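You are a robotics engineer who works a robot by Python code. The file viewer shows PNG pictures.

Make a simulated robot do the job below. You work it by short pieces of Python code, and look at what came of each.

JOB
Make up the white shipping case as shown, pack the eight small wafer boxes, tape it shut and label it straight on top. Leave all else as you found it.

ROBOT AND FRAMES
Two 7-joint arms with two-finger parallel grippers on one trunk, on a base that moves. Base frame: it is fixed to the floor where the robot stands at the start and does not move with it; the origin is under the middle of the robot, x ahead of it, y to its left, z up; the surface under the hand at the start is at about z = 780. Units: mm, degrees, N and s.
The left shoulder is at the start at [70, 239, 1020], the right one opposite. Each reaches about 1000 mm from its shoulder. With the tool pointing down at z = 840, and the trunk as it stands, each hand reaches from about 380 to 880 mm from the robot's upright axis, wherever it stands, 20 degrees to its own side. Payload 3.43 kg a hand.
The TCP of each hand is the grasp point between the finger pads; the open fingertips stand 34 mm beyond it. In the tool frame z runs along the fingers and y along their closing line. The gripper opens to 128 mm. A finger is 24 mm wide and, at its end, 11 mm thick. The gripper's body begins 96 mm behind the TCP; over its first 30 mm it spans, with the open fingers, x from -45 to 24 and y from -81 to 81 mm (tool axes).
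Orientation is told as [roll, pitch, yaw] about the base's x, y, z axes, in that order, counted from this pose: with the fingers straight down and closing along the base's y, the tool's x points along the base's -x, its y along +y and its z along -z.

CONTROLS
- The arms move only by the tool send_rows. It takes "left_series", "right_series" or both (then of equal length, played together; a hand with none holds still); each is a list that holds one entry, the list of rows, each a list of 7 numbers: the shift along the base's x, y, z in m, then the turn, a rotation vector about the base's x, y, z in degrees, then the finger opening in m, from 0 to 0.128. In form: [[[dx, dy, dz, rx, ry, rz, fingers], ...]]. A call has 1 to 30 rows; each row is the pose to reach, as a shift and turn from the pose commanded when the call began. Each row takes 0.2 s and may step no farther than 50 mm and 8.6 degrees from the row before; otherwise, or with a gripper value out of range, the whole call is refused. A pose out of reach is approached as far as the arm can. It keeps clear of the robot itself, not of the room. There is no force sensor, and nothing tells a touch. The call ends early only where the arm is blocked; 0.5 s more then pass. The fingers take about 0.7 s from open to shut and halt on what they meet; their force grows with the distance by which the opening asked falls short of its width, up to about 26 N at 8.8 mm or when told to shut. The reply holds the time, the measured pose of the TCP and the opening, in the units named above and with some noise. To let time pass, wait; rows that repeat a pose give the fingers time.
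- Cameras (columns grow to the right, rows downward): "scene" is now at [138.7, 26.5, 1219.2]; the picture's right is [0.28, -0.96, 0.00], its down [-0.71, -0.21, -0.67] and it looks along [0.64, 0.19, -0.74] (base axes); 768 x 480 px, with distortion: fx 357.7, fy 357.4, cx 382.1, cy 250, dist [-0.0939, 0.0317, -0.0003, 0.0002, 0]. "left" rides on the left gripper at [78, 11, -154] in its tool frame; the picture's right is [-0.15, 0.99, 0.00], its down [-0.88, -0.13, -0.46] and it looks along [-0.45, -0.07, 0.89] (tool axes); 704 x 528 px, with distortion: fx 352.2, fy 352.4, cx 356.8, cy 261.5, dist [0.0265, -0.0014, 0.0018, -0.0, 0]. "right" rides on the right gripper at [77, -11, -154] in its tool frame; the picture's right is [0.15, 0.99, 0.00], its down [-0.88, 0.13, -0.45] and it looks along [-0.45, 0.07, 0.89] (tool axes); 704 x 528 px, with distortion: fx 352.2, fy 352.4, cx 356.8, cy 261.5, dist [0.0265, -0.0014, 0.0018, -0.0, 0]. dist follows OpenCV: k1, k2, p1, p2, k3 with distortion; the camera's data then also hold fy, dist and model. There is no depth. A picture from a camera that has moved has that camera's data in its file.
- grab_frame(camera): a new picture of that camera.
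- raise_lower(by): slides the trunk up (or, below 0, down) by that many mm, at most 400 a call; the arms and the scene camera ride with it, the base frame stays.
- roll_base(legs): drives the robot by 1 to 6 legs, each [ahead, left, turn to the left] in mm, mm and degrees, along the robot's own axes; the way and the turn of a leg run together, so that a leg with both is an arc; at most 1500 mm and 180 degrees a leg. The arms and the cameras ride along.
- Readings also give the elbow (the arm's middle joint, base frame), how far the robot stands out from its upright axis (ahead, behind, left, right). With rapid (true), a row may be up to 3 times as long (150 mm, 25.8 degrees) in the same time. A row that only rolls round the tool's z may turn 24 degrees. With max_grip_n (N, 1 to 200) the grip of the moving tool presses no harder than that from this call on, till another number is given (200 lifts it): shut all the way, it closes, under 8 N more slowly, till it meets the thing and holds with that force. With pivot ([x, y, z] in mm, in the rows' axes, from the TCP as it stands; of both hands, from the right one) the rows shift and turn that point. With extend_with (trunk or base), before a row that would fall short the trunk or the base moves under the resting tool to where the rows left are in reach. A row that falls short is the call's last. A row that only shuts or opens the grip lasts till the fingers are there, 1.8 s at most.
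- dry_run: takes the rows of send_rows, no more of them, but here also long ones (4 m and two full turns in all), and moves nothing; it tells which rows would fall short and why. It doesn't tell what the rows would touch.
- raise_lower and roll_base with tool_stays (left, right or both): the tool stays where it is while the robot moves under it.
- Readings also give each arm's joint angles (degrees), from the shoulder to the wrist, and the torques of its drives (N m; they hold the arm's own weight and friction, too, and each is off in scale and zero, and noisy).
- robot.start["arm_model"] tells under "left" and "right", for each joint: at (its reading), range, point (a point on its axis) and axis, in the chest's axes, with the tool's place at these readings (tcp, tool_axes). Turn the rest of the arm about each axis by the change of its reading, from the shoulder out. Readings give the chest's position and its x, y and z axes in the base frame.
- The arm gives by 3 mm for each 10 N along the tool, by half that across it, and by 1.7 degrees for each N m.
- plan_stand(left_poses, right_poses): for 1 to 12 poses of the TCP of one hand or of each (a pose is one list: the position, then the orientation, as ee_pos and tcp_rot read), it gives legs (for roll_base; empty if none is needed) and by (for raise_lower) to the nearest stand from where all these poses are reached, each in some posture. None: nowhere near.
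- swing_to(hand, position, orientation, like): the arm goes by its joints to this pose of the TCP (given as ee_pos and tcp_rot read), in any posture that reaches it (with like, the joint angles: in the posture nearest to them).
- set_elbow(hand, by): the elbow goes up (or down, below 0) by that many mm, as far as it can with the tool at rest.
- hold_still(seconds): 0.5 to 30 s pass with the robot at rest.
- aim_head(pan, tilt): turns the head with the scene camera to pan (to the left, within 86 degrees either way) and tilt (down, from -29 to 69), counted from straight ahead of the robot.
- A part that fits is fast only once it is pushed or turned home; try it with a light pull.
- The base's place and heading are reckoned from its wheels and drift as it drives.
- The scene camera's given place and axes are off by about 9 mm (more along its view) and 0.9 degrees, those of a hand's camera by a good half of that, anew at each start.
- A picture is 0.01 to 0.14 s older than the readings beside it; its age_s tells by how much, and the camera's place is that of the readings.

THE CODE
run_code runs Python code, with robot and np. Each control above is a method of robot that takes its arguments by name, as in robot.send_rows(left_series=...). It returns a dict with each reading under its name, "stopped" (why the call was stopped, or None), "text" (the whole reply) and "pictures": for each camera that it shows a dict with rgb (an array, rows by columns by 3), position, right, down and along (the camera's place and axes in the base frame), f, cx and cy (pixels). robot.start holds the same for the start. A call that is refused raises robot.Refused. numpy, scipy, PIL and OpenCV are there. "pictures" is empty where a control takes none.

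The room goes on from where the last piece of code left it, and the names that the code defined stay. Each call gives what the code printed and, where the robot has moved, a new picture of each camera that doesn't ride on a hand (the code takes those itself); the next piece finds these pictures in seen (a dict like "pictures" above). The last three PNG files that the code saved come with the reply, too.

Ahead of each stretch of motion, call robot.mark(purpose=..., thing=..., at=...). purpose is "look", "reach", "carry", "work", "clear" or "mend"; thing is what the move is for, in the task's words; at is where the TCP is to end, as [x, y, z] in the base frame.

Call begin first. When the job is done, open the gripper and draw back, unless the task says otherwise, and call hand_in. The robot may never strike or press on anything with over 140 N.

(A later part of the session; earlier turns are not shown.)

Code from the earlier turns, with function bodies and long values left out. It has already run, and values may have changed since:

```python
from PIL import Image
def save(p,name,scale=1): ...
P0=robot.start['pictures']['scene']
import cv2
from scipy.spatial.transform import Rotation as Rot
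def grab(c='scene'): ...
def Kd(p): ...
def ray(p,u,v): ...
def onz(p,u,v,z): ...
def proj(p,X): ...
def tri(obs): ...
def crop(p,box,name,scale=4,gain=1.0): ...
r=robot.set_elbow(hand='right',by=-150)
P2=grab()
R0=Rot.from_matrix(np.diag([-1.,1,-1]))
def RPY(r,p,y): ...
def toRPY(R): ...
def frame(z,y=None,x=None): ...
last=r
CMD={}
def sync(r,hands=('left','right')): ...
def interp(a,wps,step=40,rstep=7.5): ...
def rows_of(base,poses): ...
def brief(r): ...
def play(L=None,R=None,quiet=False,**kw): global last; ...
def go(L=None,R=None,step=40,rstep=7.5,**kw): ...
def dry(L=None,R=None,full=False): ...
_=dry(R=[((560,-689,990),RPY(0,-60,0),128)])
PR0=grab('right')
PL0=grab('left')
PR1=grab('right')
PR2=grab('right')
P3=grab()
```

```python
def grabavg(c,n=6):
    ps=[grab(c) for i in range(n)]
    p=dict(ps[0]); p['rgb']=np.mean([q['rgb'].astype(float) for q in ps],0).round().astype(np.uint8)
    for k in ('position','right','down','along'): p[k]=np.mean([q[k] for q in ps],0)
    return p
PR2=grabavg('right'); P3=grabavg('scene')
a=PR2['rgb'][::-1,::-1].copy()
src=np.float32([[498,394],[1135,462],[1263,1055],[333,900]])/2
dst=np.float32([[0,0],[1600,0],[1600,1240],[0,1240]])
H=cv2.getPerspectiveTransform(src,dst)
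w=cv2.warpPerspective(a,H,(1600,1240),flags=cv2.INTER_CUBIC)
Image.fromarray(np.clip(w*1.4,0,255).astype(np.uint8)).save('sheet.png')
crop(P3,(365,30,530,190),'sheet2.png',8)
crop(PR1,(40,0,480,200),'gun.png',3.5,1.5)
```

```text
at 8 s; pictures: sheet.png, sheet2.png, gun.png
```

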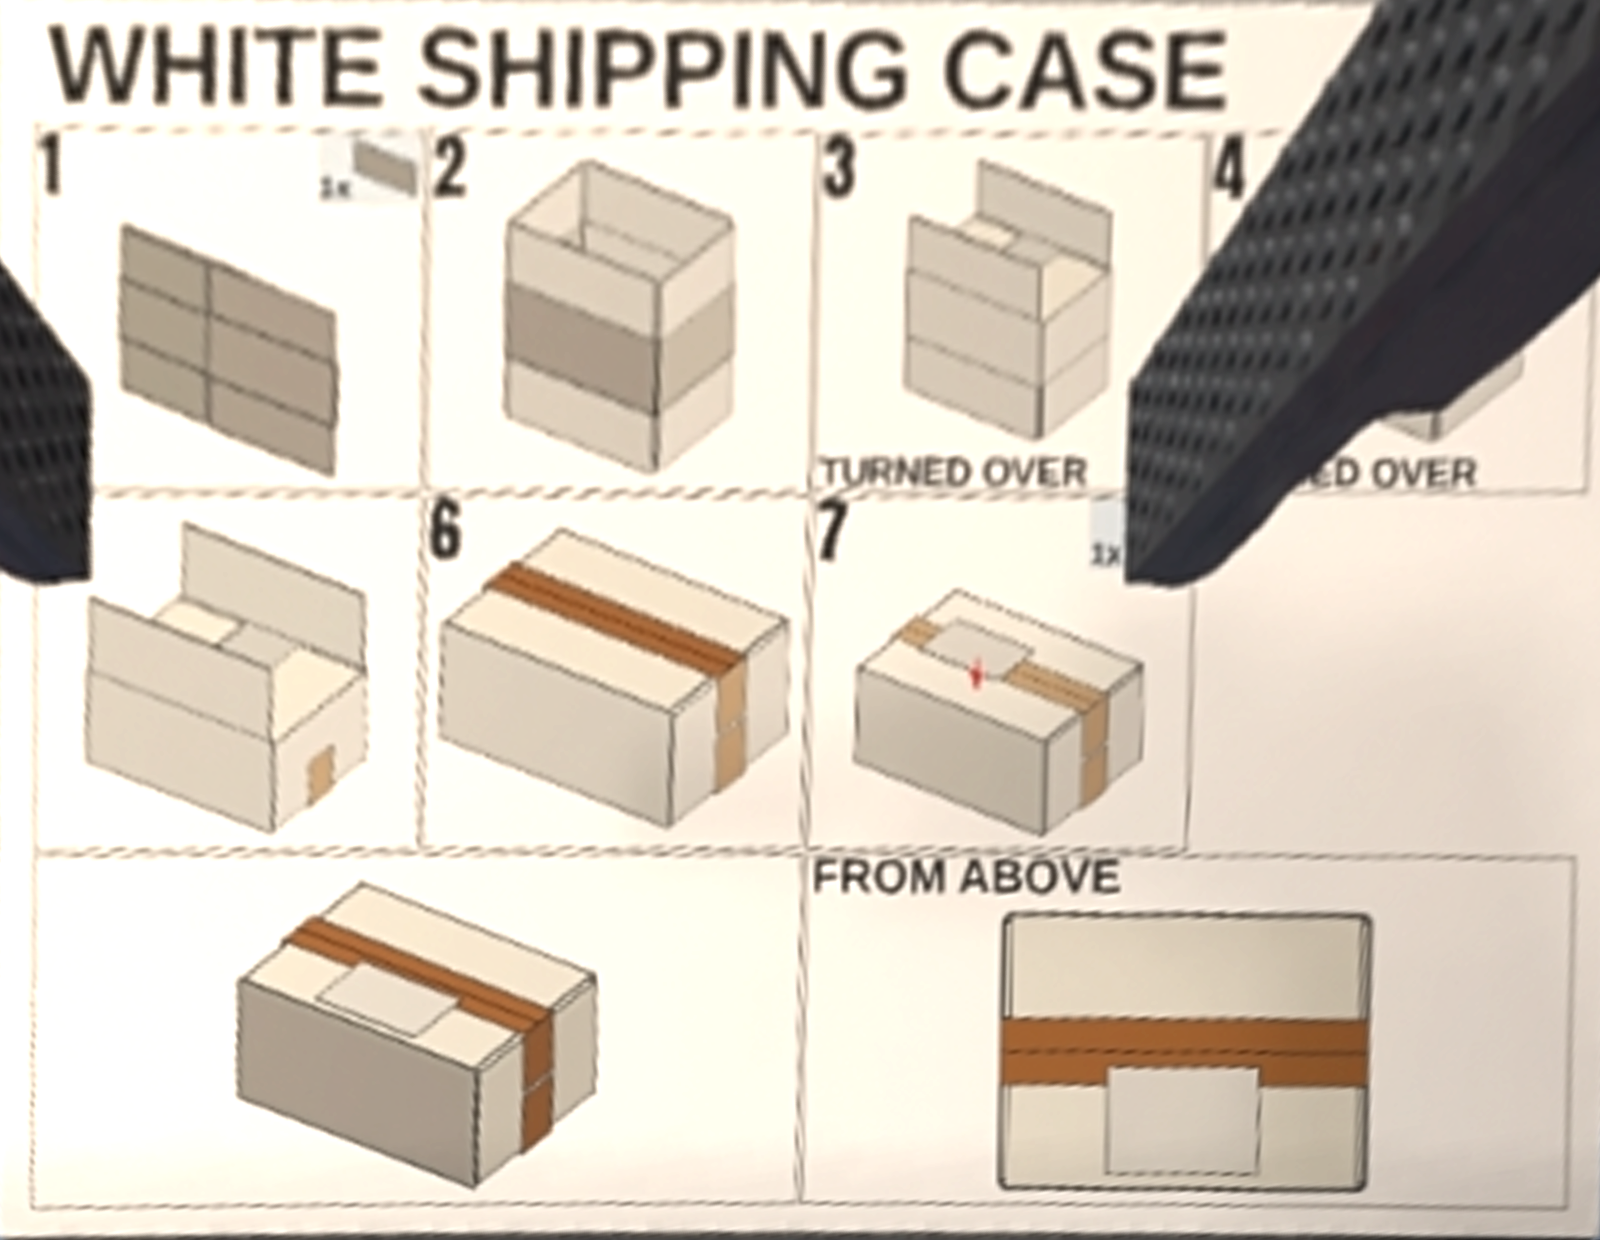

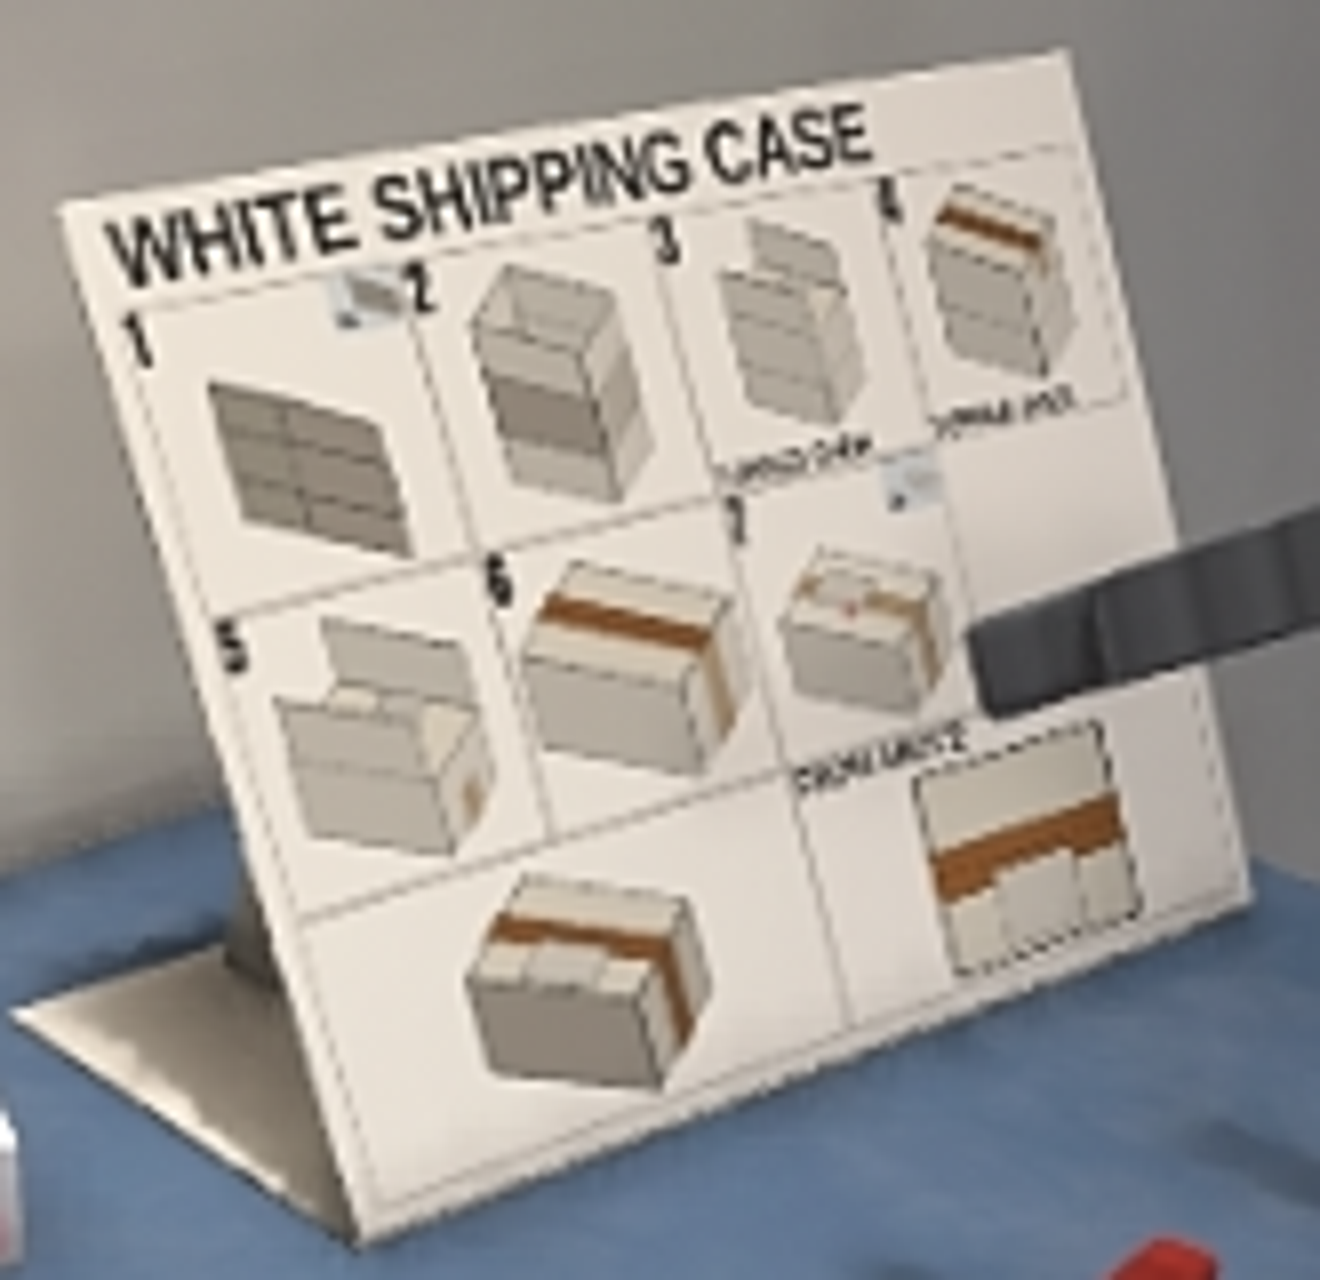

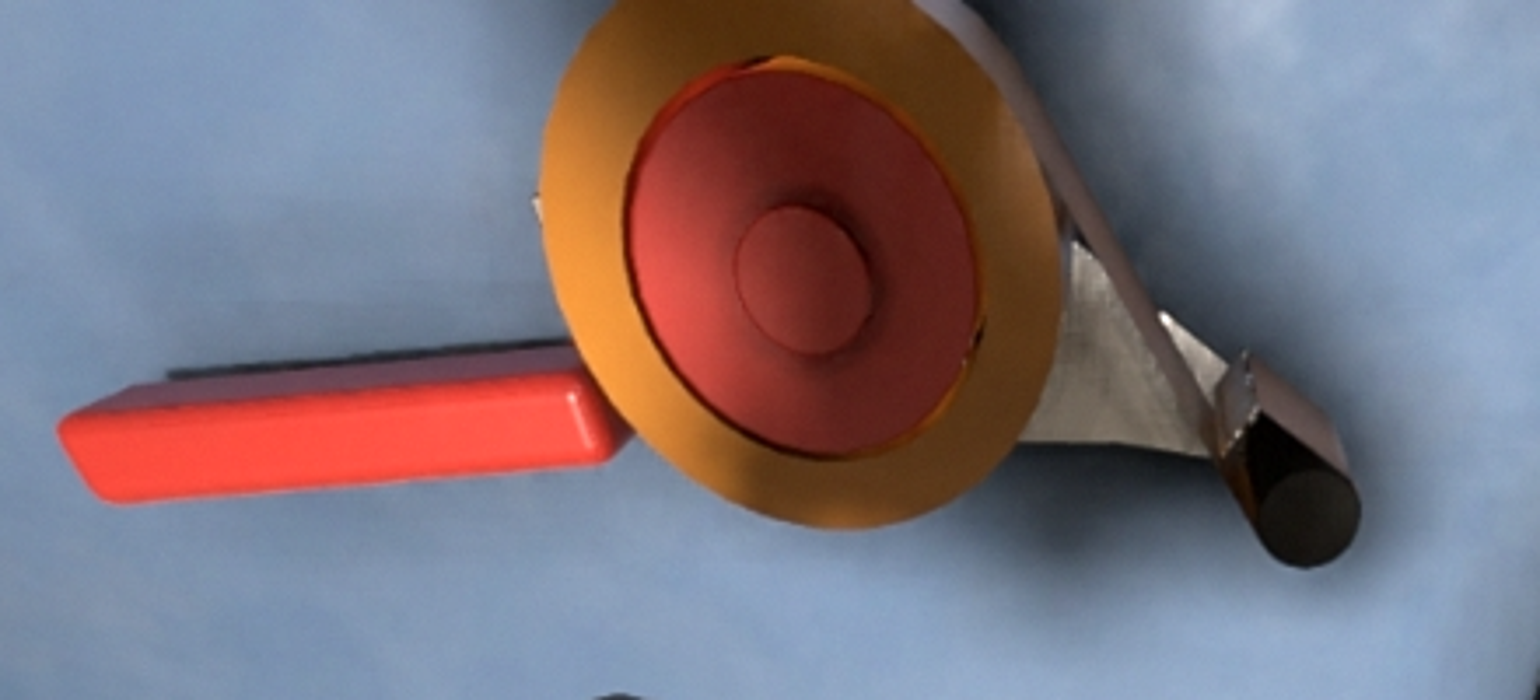

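```python
from PIL import ImageDraw
PICS=dict(P0=P0,P3=P3,PR0=PR0,PR1=PR1,PR2=PR2,PL0=PL0)
CAM=dict(P0='scene',P3='scene',PR0='right',PR1='right',PR2='right',PL0='left')
def sc(s,d): return {k:((u+.5)/s-.5,(v+.5)/s-.5) for k,(u,v) in d.items()}
OBS={}
OBS['P0']=sc(2,dict(c_nl=(521,626),c_fl=(648,372),c_fr=(1120,418),c_nr=(1187,734),st_fr=(1141,492),sfl=(830,386),sfr=(837,386),snl=(773,664),snr=(780,671),l_fl=(1238,516),l_fr=(1350,532),l_nr=(1409,677),l_nl=(1276,655),b5_fl=(1298,755)))
OBS['P3']=sc(2,dict(c_fr=(501,485),c_nr=(688,702),st_fr=(550,536),sfl=(197,628),sfr=(205,621),l_fl=(616,509),l_fr=(694,472),l_nr=(782,549),l_nl=(697,598),b5_fl=(758,657),sh_tl=(745,110),sh_bl=(820,367),b4a=(628,335),b4b=(725,325),b4c=(735,345),b4d=(635,356)))
OBS['PR0']=sc(1.5,dict(c_nr=(326,163),c_fr=(371,562),st_fr=(357,469),snr=(769,188),snl=(777,196),sfr=(679,574),sfl=(688,572),l_nr=(63,209),l_nl=(224,224),b5_fl=(206,121)))
OBS['PR1']=sc(1.5,dict(l_nr=(877,158),l_nl=(1041,172),l_fl=(910,370),l_fr=(783,361),c_nr=(1053,86),st_fr=(861,404),b5_fl=(1020,43),sh_bl=(384,423),b4a=(557,575),b4b=(448,540),b4c=(471,505),b4d=(585,547)))
OBS['PL0']=sc(1.5,dict(c_nl=(209,63),c_fl=(410,519)))
OBS['PR2']={k:(703-u,527-v) for k,(u,v) in sc(2,dict(sh_tl=(498,394),sh_bl=(333,900),b4a=(121,707),b4b=(215,690),b4c=(333,730),b4d=(248,753))).items()}
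def patches(items,name,h=9,z=9,cols=9):
    S=(2*h+1)*z
    rows=(len(items)+cols-1)//cols
    im=Image.new('RGB',(cols*(S+2),rows*(S+2)))
    d=ImageDraw.Draw(im)
    for i,(p,u,v,lab) in enumerate(items):
        M=np.float32([[1/z,0,u-(S-1)/2/z],[0,1/z,v-(S-1)/2/z]])
        a=cv2.warpAffine(p['rgb'],M,(S,S),flags=cv2.INTER_CUBIC|cv2.WARP_INVERSE_MAP)
        x,y=(i%cols)*(S+2),(i//cols)*(S+2)
        im.paste(Image.fromarray(a),(x,y))
        c=S//2
        d.line([x+c-6,y+c,x+c+6,y+c],fill=(0,255,0));d.line([x+c,y+c-6,x+c,y+c+6],fill=(0,255,0))
        d.text((x+2,y+2),lab,fill=(255,255,0))
    im.save(name)
items=[(PICS[n],u,v,n+' '+k) for n in OBS for k,(u,v) in OBS[n].items()]
patches(items,'pt.png')
```

```text
at 8 s; pictures: pt.png
```

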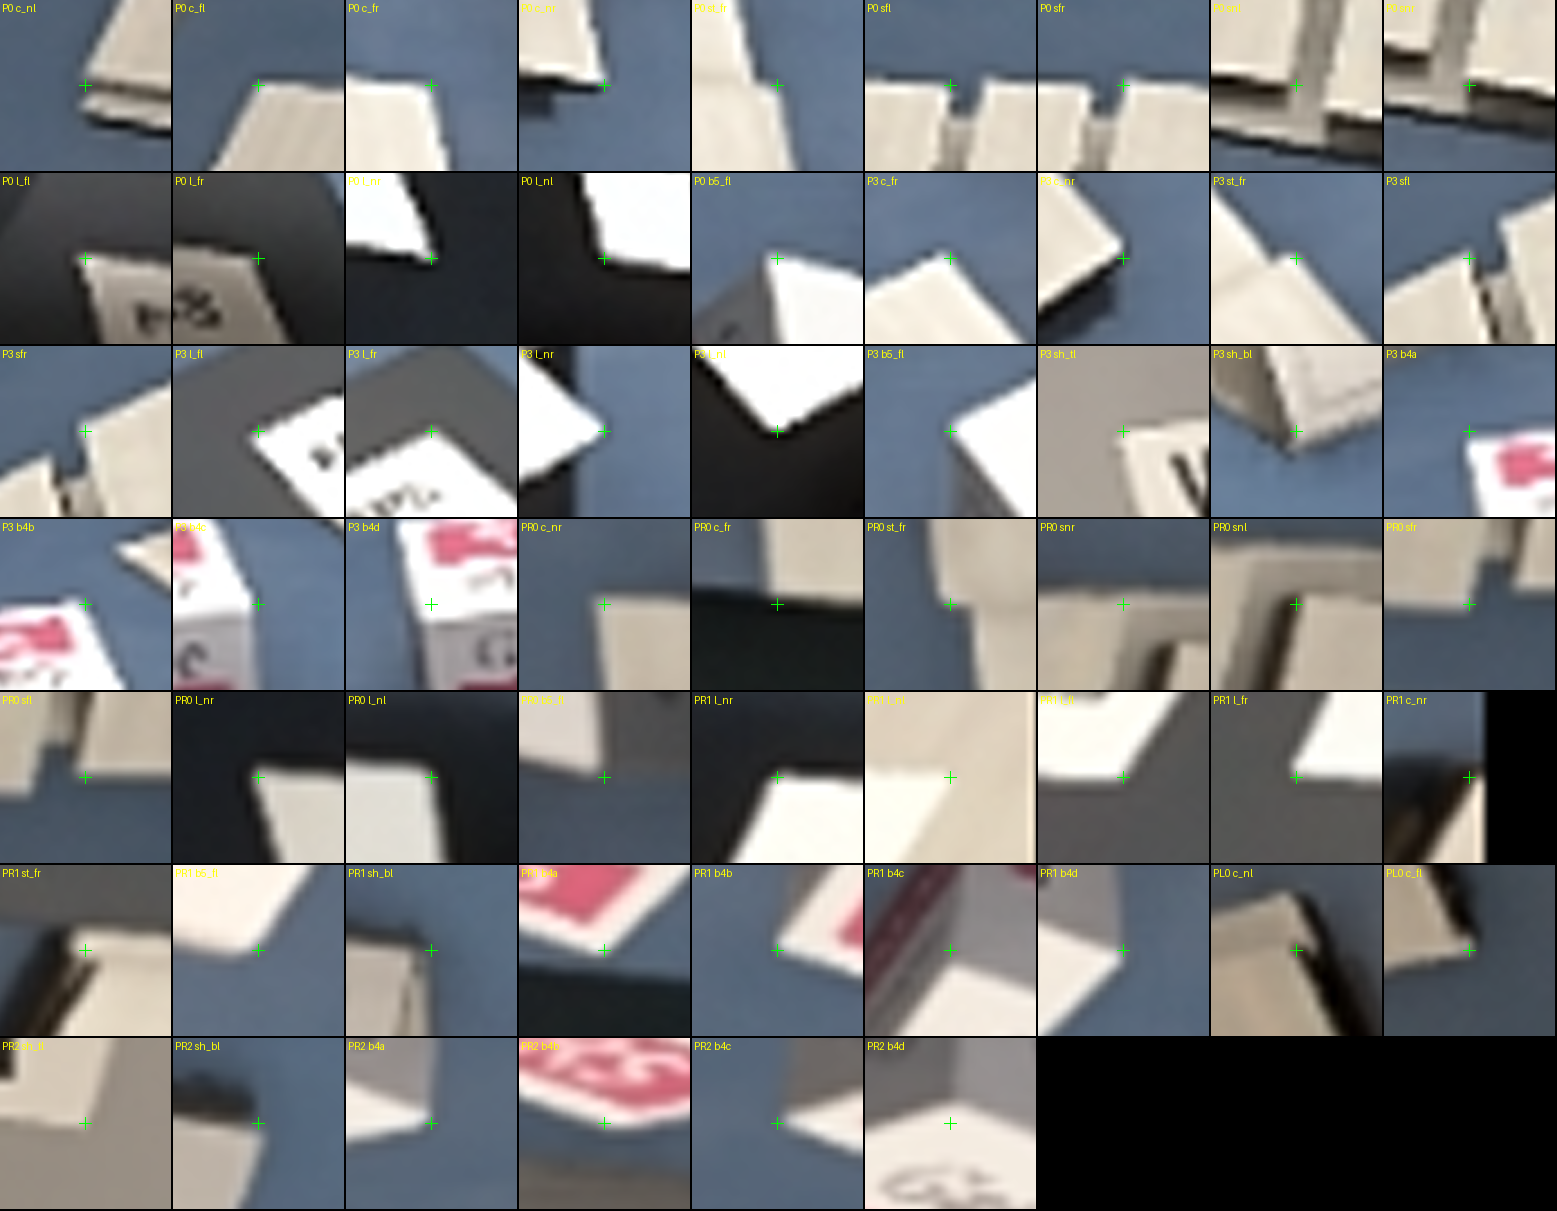

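```python
from scipy.optimize import least_squares
OBS['PR0'].pop('c_fr',None)
adj={('P0','snl'):(-.5,1.5),('P0','snr'):(-1,0),('PR0','c_nr'):(-1,-.7),('PR0','st_fr'):(-1,0),('PR0','snl'):(0,-1),('PR0','snr'):(0,-.8),('PR0','l_nr'):(-.7,-.8),('PR0','l_nl'):(0,-1),('PR1','st_fr'):(-1.5,-2),('PR1','b4c'):(0,1.5),('PR1','b4d'):(0,1),('PR1','b5_fl'):(-1.5,.7),('PR2','b4d'):(0,-2),('PR2','b4b'):(2,.5),('PR2','sh_bl'):(.7,1),('P3','b4d'):(-.5,2),('P3','b4c'):(-.7,.5),('P3','b4a'):(-.3,1),('P3','l_fl'):(-1,.7),('P3','sh_bl'):(0,1.5),('P3','sh_tl'):(-.7,.5),('PL0','c_nl'):(.5,-2),('P3','sfr'):(0,-.7)}
for (n,k),(du,dv) in adj.items():
    u,v=OBS[n][k];OBS[n][k]=(u+du,v+dv)
MOUNT={c:np.zeros(6) for c in ('scene','left','right')}
def corr(p,m):
    q=dict(p);Rm=np.c_[p['right'],p['down'],p['along']]
    U,_,Vt=np.linalg.svd(Rm);Rm=U@Vt
    q['position']=np.array(p['position'])+Rm@m[:3]
    Rn=Rm@Rot.from_rotvec(m[3:],degrees=True).as_matrix()
    q['right'],q['down'],q['along']=Rn.T
    return q
KNOWN=[('P0',np.array([439.8,-47.6+69,950.5]),(930/2-.25,466/2-.25),2.0),('P0',np.array([494,427.5+69,911]),(321/2-.25,343/2-.25),2.0),('P0',np.array([494,427.5-69,911]),(470/2-.25,367/2-.25),2.0)]
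def BA(verbose=True):
    names=sorted({k for n in OBS for k in OBS[n] if sum(k in OBS[m] for m in OBS)>1})
    X0=np.array([tri([(PICS[n],*OBS[n][k]) for n in OBS if k in OBS[n]])[0] for k in names])
    cams=['scene','left','right'];pn=list(OBS)
    def unpack(x): return dict(zip(cams,x[:18].reshape(3,6))),dict(zip(pn,x[18:18+6*len(pn)].reshape(-1,6))),dict(zip(names,x[18+6*len(pn):].reshape(-1,3)))
    def res(x,show=False):
        M,E,X=unpack(x);out=[]
        for c in cams:
            out+=list(M[c]/(np.array([4,4,7,.55,.55,.55]) if c=='scene' else np.array([2.5,2.5,4,.3,.3,.3])))
        Q={}
        for n in pn:
            out+=list(E[n]/np.array([.5,.5,.5,.07,.07,.07]))
            q=Q[n]=corr(PICS[n],M[CAM[n]]+E[n])
            ks=[k for k in OBS[n] if k in X]
            e=proj(q,[X[k] for k in ks])-np.array([OBS[n][k] for k in ks])
            if show: print(n,{k:tuple(np.round(a,1).tolist()) for k,a in zip(ks,e) if np.abs(a).max()>.8})
            out+=list(e.ravel()/.6)
        for n,Xk,uv,s in KNOWN:
            e=proj(Q[n],Xk)[0]-uv
            if show: print('known',e)
            out+=list(e/s)
        return np.array(out)
    x0=np.r_[np.zeros(18+6*len(pn)),X0.ravel()]
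    s=least_squares(res,x0,loss='soft_l1',f_scale=2)
    M,E,X=unpack(s.x)
    if verbose:
        res(s.x,True)
        for c in cams: print(c,np.round(M[c],2).tolist())
        for k in names: print(k,X[k])
    return M,X
MOUNT,XP=BA()
```

```text
P0 {'b5_fl': (-0.9, -0.2)}
P3 {'c_nr': (0.2, -0.9), 'b4a': (1.1, 1.4), 'b4b': (2.3, -2.3), 'b4c': (-1.0, -0.8), 'b4d': (-2.3, 2.1)}
PR0 {'st_fr': (0.3, -0.8)}
PR1 {'st_fr': (-0.1, 2.0), 'b4a': (20.7, -1.6), 'b4b': (23.7, -0.2), 'b4c': (-14.7, 3.6), 'b4d': (-26.1, -1.0)}
PL0 {}
PR2 {'b4a': (-1.4, 18.4), 'b4c': (1.2, -23.8), 'b4d': (0.3, 2.4)}
known [ 0.2 -3.5]
known [ 0.2 -0.4]
known [-0.5 -0.1]
scene [-0.02, -4.59, 3.94, 1.07, -0.19, 0.73]
left [0.19, 1.71, -4.47, -0.23, -0.05, 0.04]
right [5.06, 0.15, 5.26, 0.15, -0.38, 0.54]
b4a [ 804.6 -342.7  847.5]
b4b [ 749.1 -440.   863.8]
b4c [ 806.6 -477.   796.8]
b4d [ 883.4 -371.1  769.9]
b5_fl [ 387.5 -224.8  820.6]
c_fl [668.3 304.1 789.3]
c_fr [ 722.4 -150.1  788. ]
c_nl [367.1 280.  786.4]
c_nr [ 402.1 -174.7  792.2]
l_fl [ 544.7 -198.6  856. ]
l_fr [ 549.3 -274.7  856.5]
l_nl [ 431.1 -204.3  854.4]
l_nr [ 434.7 -280.5  855.1]
sfl [691.5 123.7 791.1]
sfr [695.3 116.9 791. ]
sh_bl [ 707.4 -537.6  787.3]
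sh_tl [ 858.3 -538.6 1047.8]
snl [383.3  96.4 789.4]
snr [380.   90.3 790.4]
st_fr [ 619.9 -160.6  792.2]
at 8 s; pictures: none, as the robot has not moved
```

```python
o=OBS['PR2'];o['b4d'],o['b4a'],o['b4b'],o['b4c']=o['b4a'],o['b4b'],o['b4c'],o['b4d']
MOUNT,XP=BA()
def C(p,c): return corr(p,MOUNT[c])
Q={n:C(PICS[n],CAM[n]) for n in PICS}
for n,(u,v) in dict(tbl_nl=(378,797),tbl_fl=(697,248),tbl_n2=(1010,958),tbl_f2=(1500,340)).items(): print(n,onz(Q['P0'],u/2,v/2,780))
for n,(u,v) in dict(tbl_nr=(1343,397),tbl_n=(722,958),disp=(657,643)).items(): print(n,onz(Q['P3'],u/2,v/2,780))
crop(P0,(250,290,610,380),'a.png',4.3)
crop(P3,(400,175,540,275),'b.png',10,1.4)
crop(P3,(535,140,660,235),'c.png',10,1.2)
```

```text
P0 {'b5_fl': (-0.9, -0.1)}
P3 {'c_nr': (0.2, -0.9)}
PR0 {}
PR1 {'st_fr': (-0.0, 1.5)}
PL0 {}
PR2 {}
known [ 0.3 -3.9]
known [ 0.3 -0.5]
known [-0.4 -0.3]
scene [0.27, -4.18, 4.18, 1.05, -0.24, 0.78]
left [0.23, 1.51, -4.38, -0.21, -0.05, 0.04]
right [3.45, -0.35, 5.22, 0.21, 0.01, 0.54]
b4a [ 851.2 -360.8  822.9]
b4b [ 811.3 -471.2  822.7]
b4c [ 762.  -452.4  821.6]
b4d [ 801.3 -342.6  823.2]
b5_fl [ 386.4 -223.9  821. ]
c_fl [668.  304.3 789.1]
c_fr [ 719.9 -149.2  789. ]
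c_nl [366.9 280.1 786.2]
c_nr [ 400.8 -173.8  793.2]
l_fl [ 543.4 -197.7  856.6]
l_fr [ 548.4 -273.8  856.6]
l_nl [ 429.9 -203.5  854.9]
l_nr [ 434.  -279.7  854.9]
sfl [687.  123.  794.1]
sfr [690.9 116.3 794. ]
sh_bl [ 707.9 -536.4  785. ]
sh_tl [ 856.8 -537.4 1046.6]
snl [381.7  96.1 791.4]
snr [378.4  90.  792.3]
st_fr [ 617.6 -159.4  793.1]
tbl_nl [229.2 309.6 780. ]
tbl_fl [943.  351.4 780. ]
tbl_n2 [248.5 -74.4 780. ]
tbl_f2 [ 999.7 -592.5  780. ]
tbl_nr [  301.8 -1016.2   780. ]
tbl_n [ 250.7 -104.6  780. ]
disp [ 466.7 -184.   780. ]
at 8 s; pictures: a.png, b.png, c.png
```

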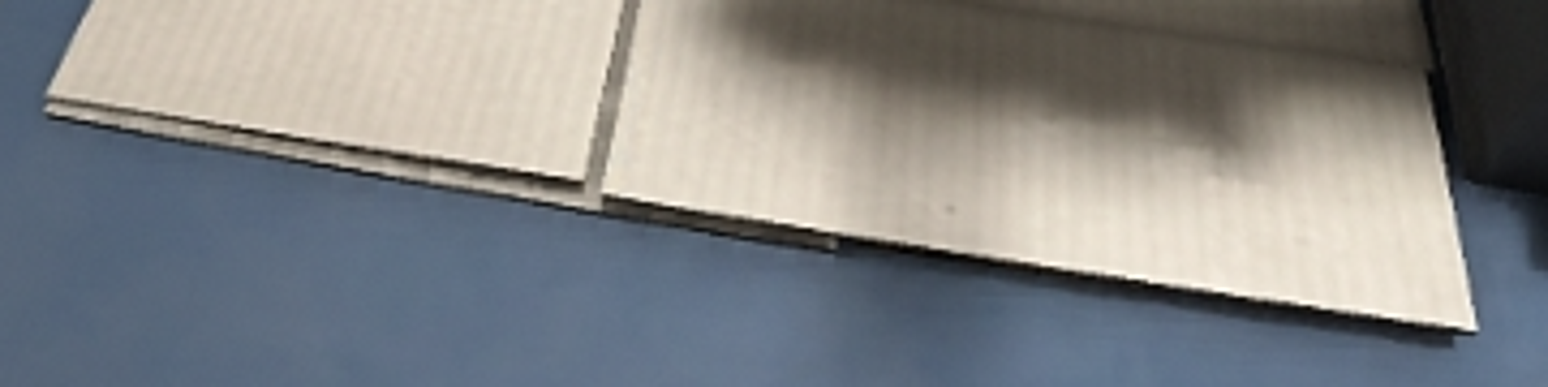

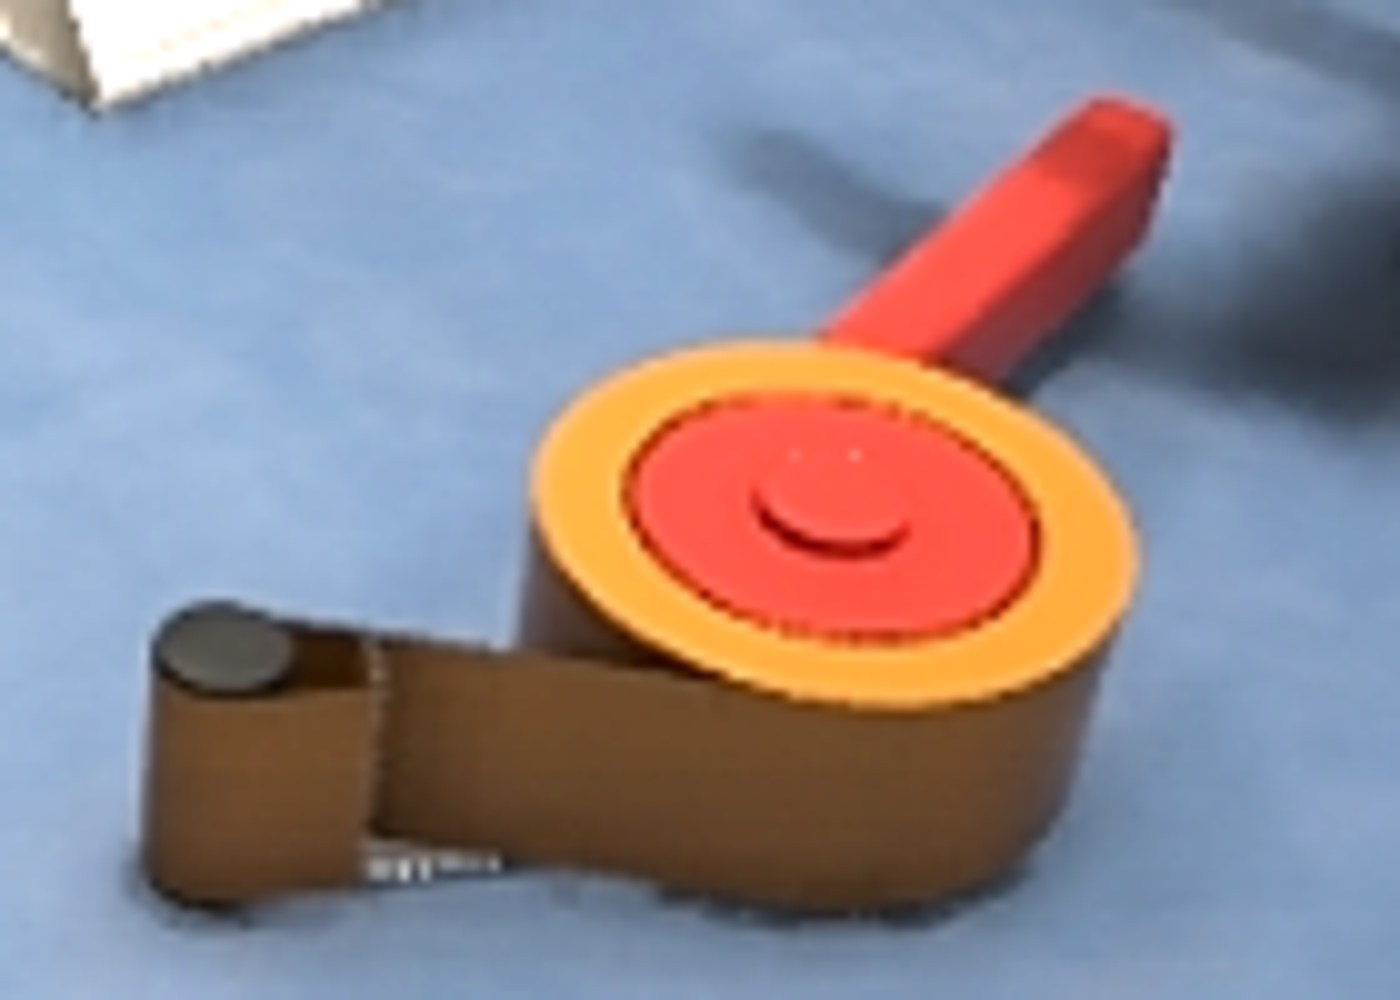

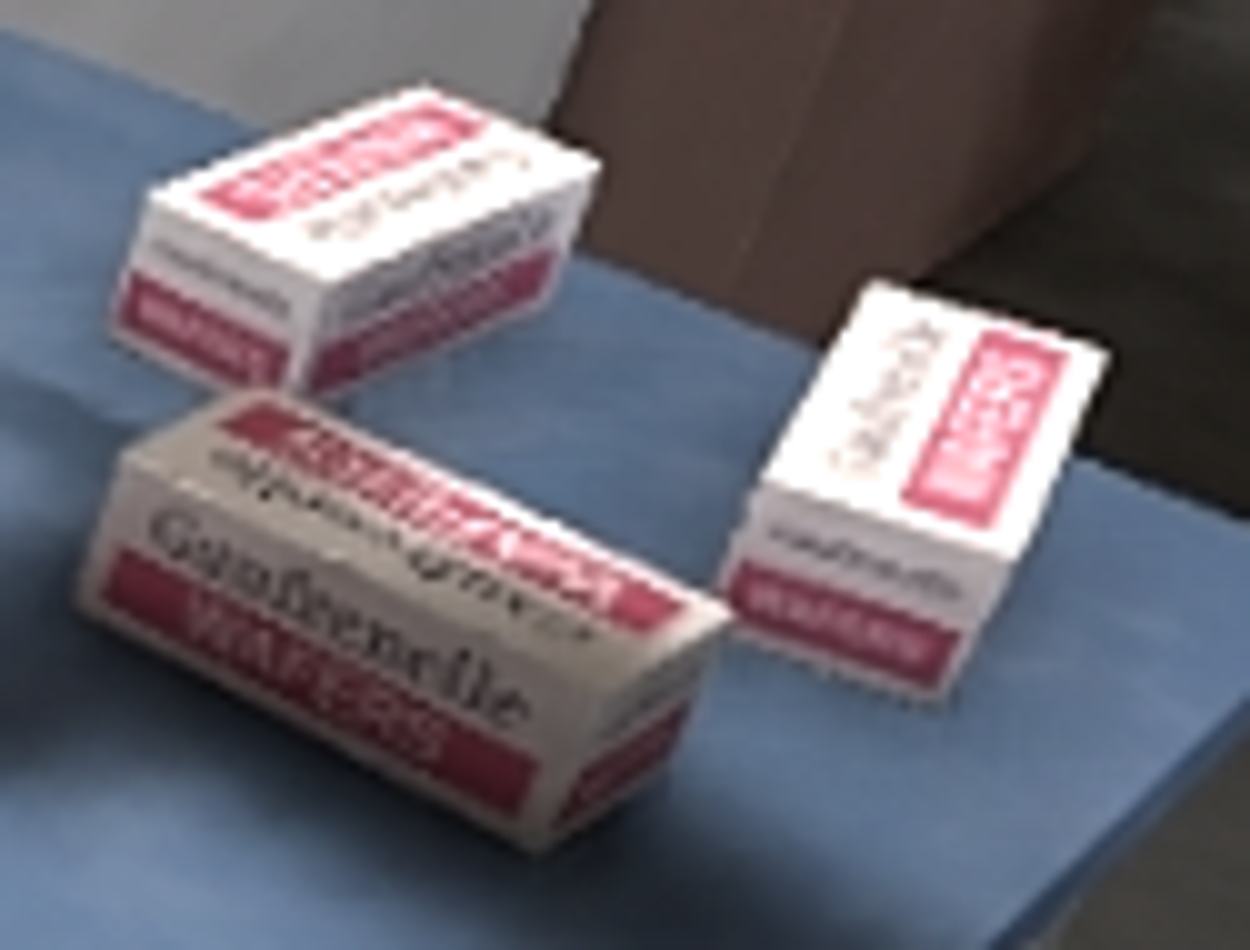

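```python
def T(*obs):
    X,e=tri([(Q[n],(u+.5)/s-.5,(v+.5)/s-.5) for n,u,v,s in obs]);return X,np.round(e,1)
print('disp top far-left',T(('P3',577,509,2),('PR1',918,404,1.5)))
print('disp top far-right',T(('P3',698,451,2),('PR1',741,391,1.5),('P0',1364,512,2)))
print('disp top near-left',T(('P3',648,586,2),('PR1',1032,243,1.5)))
print('disp top near-right',T(('P3',776,519,2),('PR1',800,226,1.5),('PR0',47,275,1.5)))
print('disp bot far-left',onz(Q['P0'],1157/2,552/2,780),onz(Q['P3'],592/2,572/2,780),onz(Q['PR0'],331/1.5,262/1.5,780))
for n,(u,v) in dict(cr_nl=(566,528),cr_fl=(612,434),cr_fr=(1141,492),cr_nr=(1168,611),m_n=(800,560),m_f=(820,454),under=(888,697)).items():
    print(n,onz(Q['P0'],u/2-.25,v/2-.25,787 if n[-1]=='l' else (782 if n=='under' else 792.5)))
print('roller top',T(('P3',845,479,2),('PR1',620,220,1.5)))
print('hub top',T(('P3',966,450,2),('PR1',404,120,1.5)))
print('handle end',T(('P3',1026,372,2),('PR1',96,198,1.5)))
print('blade top',T(('P3',876,486,2),('PR1',597,177,1.5)))
def topview(q,z,x0,x1,y0,y1,s=2,grid=50,gain=1.0):
    xs=np.arange(x1,x0,-1/s);ys=np.arange(y1,y0,-1/s)
    Y,X=np.meshgrid(ys,xs)
    uv=proj(q,np.c_[X.ravel(),Y.ravel(),np.full(X.size,z)]).reshape(X.shape+(2,)).astype(np.float32)
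    a=cv2.remap(q['rgb'],uv[...,0],uv[...,1],cv2.INTER_CUBIC)
    im=Image.fromarray(np.clip(a*gain,0,255).astype(np.uint8));d=ImageDraw.Draw(im,'RGBA')
    for x in np.arange(np.ceil(x0/grid)*grid,x1,grid): d.line([0,(x1-x)*s,im.width,(x1-x)*s],fill=(0,255,0,70));d.text((2,(x1-x)*s),str(int(x)),fill=(255,255,0))
    for y in np.arange(np.ceil(y0/grid)*grid,y1,grid): d.line([(y1-y)*s,0,(y1-y)*s,im.height],fill=(0,255,0,70));d.text(((y1-y)*s,2),str(int(y)),fill=(255,255,0))
    return im
topview(Q['P0'],790,220,950,-400,380,1.6).save('a.png')
topview(Q['PR1'],836,380,620,-720,-150,2.6,gain=1.3).save('b.png')
```

```text
disp top far-left (array([ 568.7, -175.6,  852.5]), array([1., 1.]))
disp top far-right (array([ 573.1, -290.7,  855.9]), array([1.5, 1.5, 0.6]))
disp top near-left (array([ 461.7, -182.4,  852.9]), array([0.7, 0.7]))
disp top near-right (array([ 470. , -298.9,  850.2]), array([2.5, 1.1, 1.8]))
disp bot far-left [ 567. -173.  780.] [ 566.3 -175.1  780. ] [ 463.7 -177.2  780. ]
cr_nl [461.  290.9 787. ]
cr_fl [576.2 302.2 787. ]
cr_fr [ 620.6 -159.4  792.5]
cr_nr [ 499.1 -170.2  792.5]
m_n [475.3 100.  792.5]
m_f [593.9 111.6 792.5]
under [385.4  16.4 782. ]
roller top (array([ 486.4, -386.6,  834.7]), array([0.3, 0.3]))
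hub top (array([ 453.3, -503. ,  834.7]), array([0.3, 0.3]))
handle end (array([ 522.7, -678.4,  822. ]), array([0.2, 0.2]))
blade top (array([ 466.1, -403.7,  832.5]), array([0.3, 0.3]))
at 8 s; pictures: a.png, b.png
```

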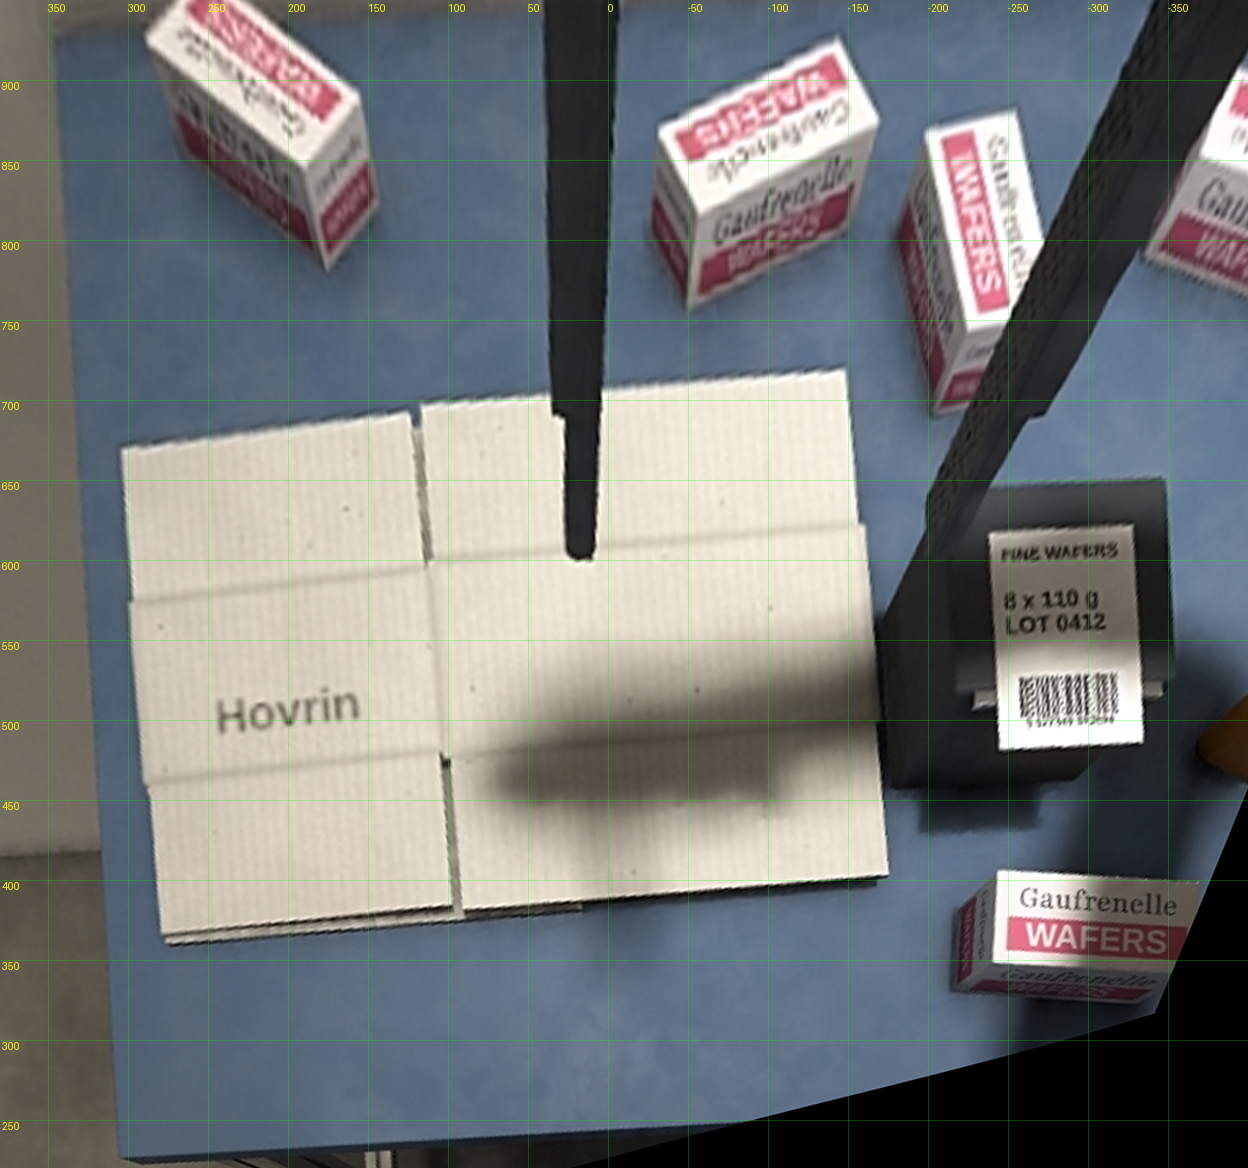

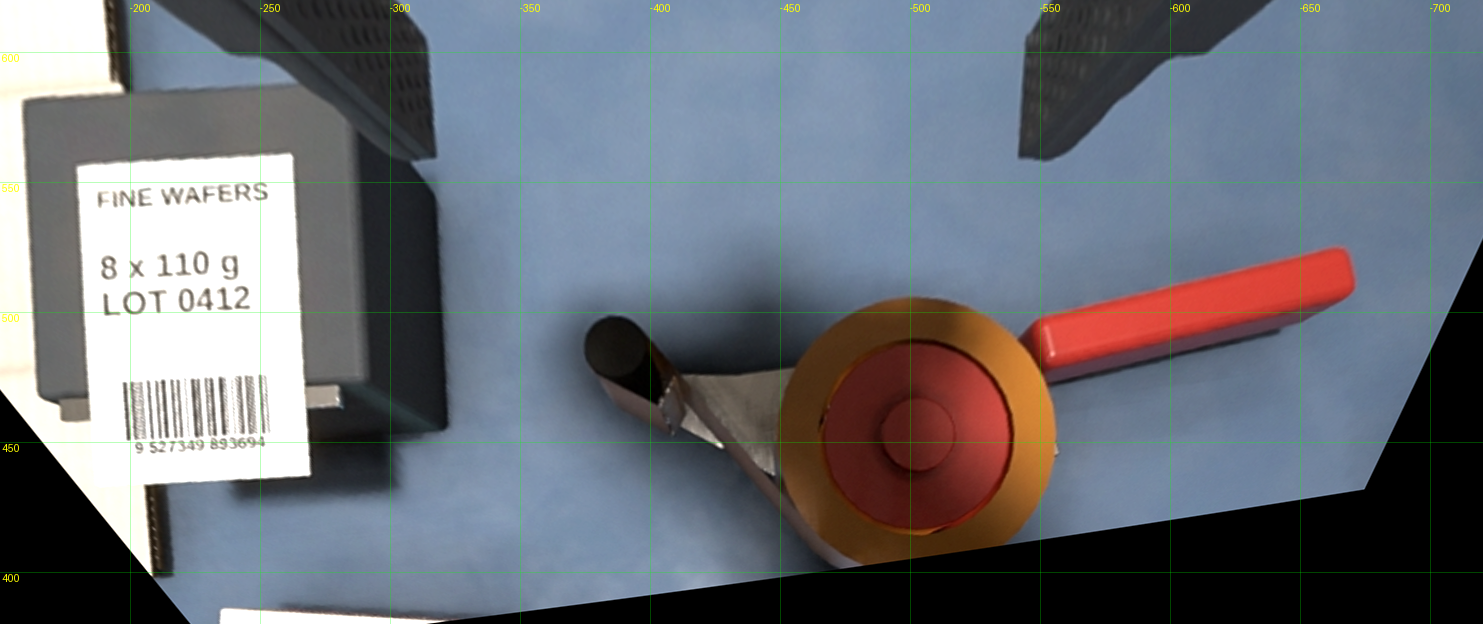

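```python
AM=robot.start['arm_model']
def fk(h,q,chest):
    m=AM[h];R=np.eye(3);t=np.zeros(3);pts=[];axs=[]
    for i in range(7):
        a=np.array(m['axis'][i]);a=a/np.linalg.norm(a);p=np.array(m['point'][i])
        pts.append(R@p+t+chest);axs.append(R@a)
        Ri=Rot.from_rotvec(a*np.radians(q[i]-m['at'][i])).as_matrix()
        t=t+R@(p-Ri@p);R=R@Ri
    return R@np.array(m['tcp'])+t+chest,R@np.array(m['tool_axes']).T,np.array(pts),np.array(axs)
for h in ('left','right'):
    p,Rm,pts,_=fk(h,last[h+'_joint angles'],np.array(last['chest position']))
    print(p,last[h+'_ee_pos'],toRPY(Rot.from_matrix(Rm)),pts[3])
def ik(h,p,R,chest,q0,it=150):
    rg=np.array(AM[h]['range']);mid=rg.mean(1);half=(rg[:,1]-rg[:,0])/2
    q=np.array(q0,float)
    for k in range(it):
        P,Rm,pts,ax=fk(h,q,chest)
        e=np.r_[(np.array(p)-P)/300,(R*Rot.from_matrix(Rm).inv()).as_rotvec()]
        J=np.r_[np.cross(ax,P-pts).T/300,ax.T]
        s=(q-mid)/half
        w=1/(1+30*np.abs(s)**12)
        Jp=(J*w).T@np.linalg.inv((J*w)@J.T+1e-4*np.eye(6))
        g=-s**7*0.15 if k<it-25 else np.zeros(7)
        dq=Jp@e+(np.eye(7)-np.linalg.pinv(J)@J)@g
        dq*=min(1,.25/np.abs(dq).max()) if np.abs(dq).max()>0 else 1
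        q=np.clip(q+np.degrees(dq),rg[:,0],rg[:,1])
    P,Rm,pts,ax=fk(h,q,chest)
    err=np.linalg.norm(P-p)+3*np.degrees((R*Rot.from_matrix(Rm).inv()).magnitude())
    return q,err,np.min(half-np.abs(q-mid)),pts[3]
def chk(h,poses,zs=(1020,1150,1280,1400),q0=None,xy=(3,0)):
    for z in zs:
        q=q0 if q0 is not None else last[h+'_joint angles'];out=[]
        for p,R in poses:
            q,e,m,el=ik(h,np.array(p,float),R,np.array([xy[0],xy[1],z],float),q,70);out.append(f'{m:.0f}' if e<2 else f'X{e:.0f}')
        print(h,z,out,np.round(q),np.round(el))
chk('right',[((600,-180,816),RPY(0,0,5)),((585,10,1000),RPY(0,0,5)),((585,10,1000),RPY(-20,0,5)),((580,110,980),RPY(-35,0,5))])
chk('left',[((518,312,814),RPY(0,0,-85)),((518,330,814),Rot.from_euler('x',-35,degrees=True)*RPY(0,0,-85))])
chk('left',[((470,296,900),RPY(0,-90,0)),((480,296,1000),RPY(0,0,0))])
chk('right',[((480,20,900),RPY(0,-90,0)),((480,20,1000),RPY(0,0,0))])
```

```text
[490.9 424.6 948.2] [493.5, 425.9, 944.6] [-0.  -0.2  0.1] [ 259.7  621.6 1034. ]
[ 553.8 -701.1  993.7] [557.7, -699.6, 989.9] [  0.  -60.3  -0.3] [  25.7 -669.2 1015.9]
right 1020 ['28', '24', '16', '1'] [ 120.  -22. -115.   54.  117. -112.   59.] [ 410.  -52. 1202.]
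right 1150 ['33', '29', '22', '2'] [ 107.  -21. -114.   60.  107. -107.   68.] [ 446.  -61. 1251.]
right 1280 ['40', '32', '24', '2'] [  91.  -21. -113.   57.   92. -105.   71.] [ 458.  -59. 1274.]
right 1400 ['48', '34', '24', '0'] [  73.  -23. -108.   45.   73. -104.   66.] [ 433.  -45. 1282.]
left 1020 ['22', '35'] [ 73.  72. -71. 109. 115. -74. -52.] [227. 636. 985.]
left 1150 ['25', '39'] [ 48.  68. -59. 105. 105. -68. -59.] [ 221.  624. 1040.]
left 1280 ['26', '46'] [ 28.  57. -44.  94.  94. -69. -68.] [ 208.  586. 1071.]
left 1400 ['28', '43'] [ 18.  43. -31.  78.  83. -72. -81.] [ 197.  517. 1100.]
left 1020 ['X222', '16'] [124.  55. -99. 116. 116. -99.  61.] [ 295.  572. 1170.]
left 1150 ['X11', '20'] [100.  59. -89. 124. 100. -95.  66.] [ 314.  588. 1198.]
left 1280 ['19', '19'] [ 74.  59. -77. 125.  82. -94.  65.] [ 310.  588. 1219.]
left 1400 ['29', '22'] [ 48.  55. -64. 120.  66. -93.  59.] [ 283.  571. 1232.]
right 1020 ['4', 'X565'] [  81.  -23.   15.  100. -144. -115.  -87.] [467. -81. 988.]
right 1150 ['16', 'X560'] [  57.  -23.    1.  110. -121. -115.  -65.] [417. -74. 961.]
right 1280 ['29', 'X429'] [  31.  -23.   -6.  117.  -78. -115.  -36.] [299. -70. 960.]
right 1400 ['29', '27'] [ 70.  15. -93. 107.  70. -88.  93.] [ 467. -317. 1256.]
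at 8 s; pictures: none, as the robot has not moved
```

```python
ang=np.radians(4.7);U=np.array([np.cos(ang),np.sin(ang),0]);V=np.array([-np.sin(ang),np.cos(ang),0]);Z=np.array([0,0,1.])
A=np.array([518.6,296.5,780]);Cc=np.array([560,-165,780.])
robot.mark(purpose='reach',thing='fold edges of the white shipping case',at=list(Cc+40*U-17*V+Z*110))
r=robot.raise_lower(by=260);last=r;sync(r);brief(r)
r=robot.aim_head(pan=8,tilt=58)
pl=A+5*U+17*V;pr=Cc+40*U-17*V
go(L=[(pl+Z*105,RPY(0,0,-85.3),80,15)],R=[((600,-330,1060),RPY(0,-15,4),40),(pr+Z*125,RPY(0,0,4.7),0,6)])
def look(c,n=3):
    return C(grabavg(c,n),c)
S=look('scene');QL=look('left');QR=look('right')
save(QL,'l.png',1.5);save(QR,'r.png',1.5);save(S,'s.png',2)
```

```text
t=11.6 stopped=None
 left: [493.4, 426.8, 1203.3] [0.0, 0.1, -0.1] g=128.1 q=[89.7, 67.5, -62.5, 111.7, 100.7, -115.2, 46.5] el=[260.9, 625.9, 1292.2]
   tau=[15.71, 0.73, 9.17, -0.73, 0.02, -0.01, 0.19]  err=[0. 0. 0.]
 right: [558.0, -698.6, 1248.6] [-0.2, -59.8, -0.4] g=127.9 q=[99.0, 100.0, -82.9, 100.3, 90.5, -45.9, 0.9] el=[25.8, -668.9, 1274.9]
   tau=[4.96, -3.03, 11.96, 1.96, -0.09, 0.46, 0.72]  err=[0. 0. 0.]
  chest [2.7, -0.8, 1277.9]
t=17.8 stopped=None
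 left: [522.8, 314.1, 886.1] [-0.2, 0.0, -85.0] g=79.4 q=[68.3, 56.3, -86.4, 113.4, 73.1, -81.6, -27.0] el=[316.7, 579.9, 1182.3]
   tau=[19.21, 5.71, 9.42, 2.42, 0.06, -0.09, 0.26]  err=[0.6 0.2 1.1]
 right: [602.2, -179.5, 904.7] [0.6, -0.4, 4.9] g=0.1 q=[79.7, 36.5, -96.1, 100.0, 79.3, -78.7, 60.0] el=[422.8, -468.0, 1212.1]
   tau=[24.04, 2.56, 11.1, 2.8, 0.0, -0.38, 0.7]  err=[ 0.9 -0.8 -0.3]
 left joints allow a turn about the tool's z of: [140.0, -200.0] | right joints allow a turn about the tool's z of: [110.0, -230.0] chest [5.7, 0.1, 1278.9]
at 18 s; pictures: scene, l.png, r.png, s.png
```

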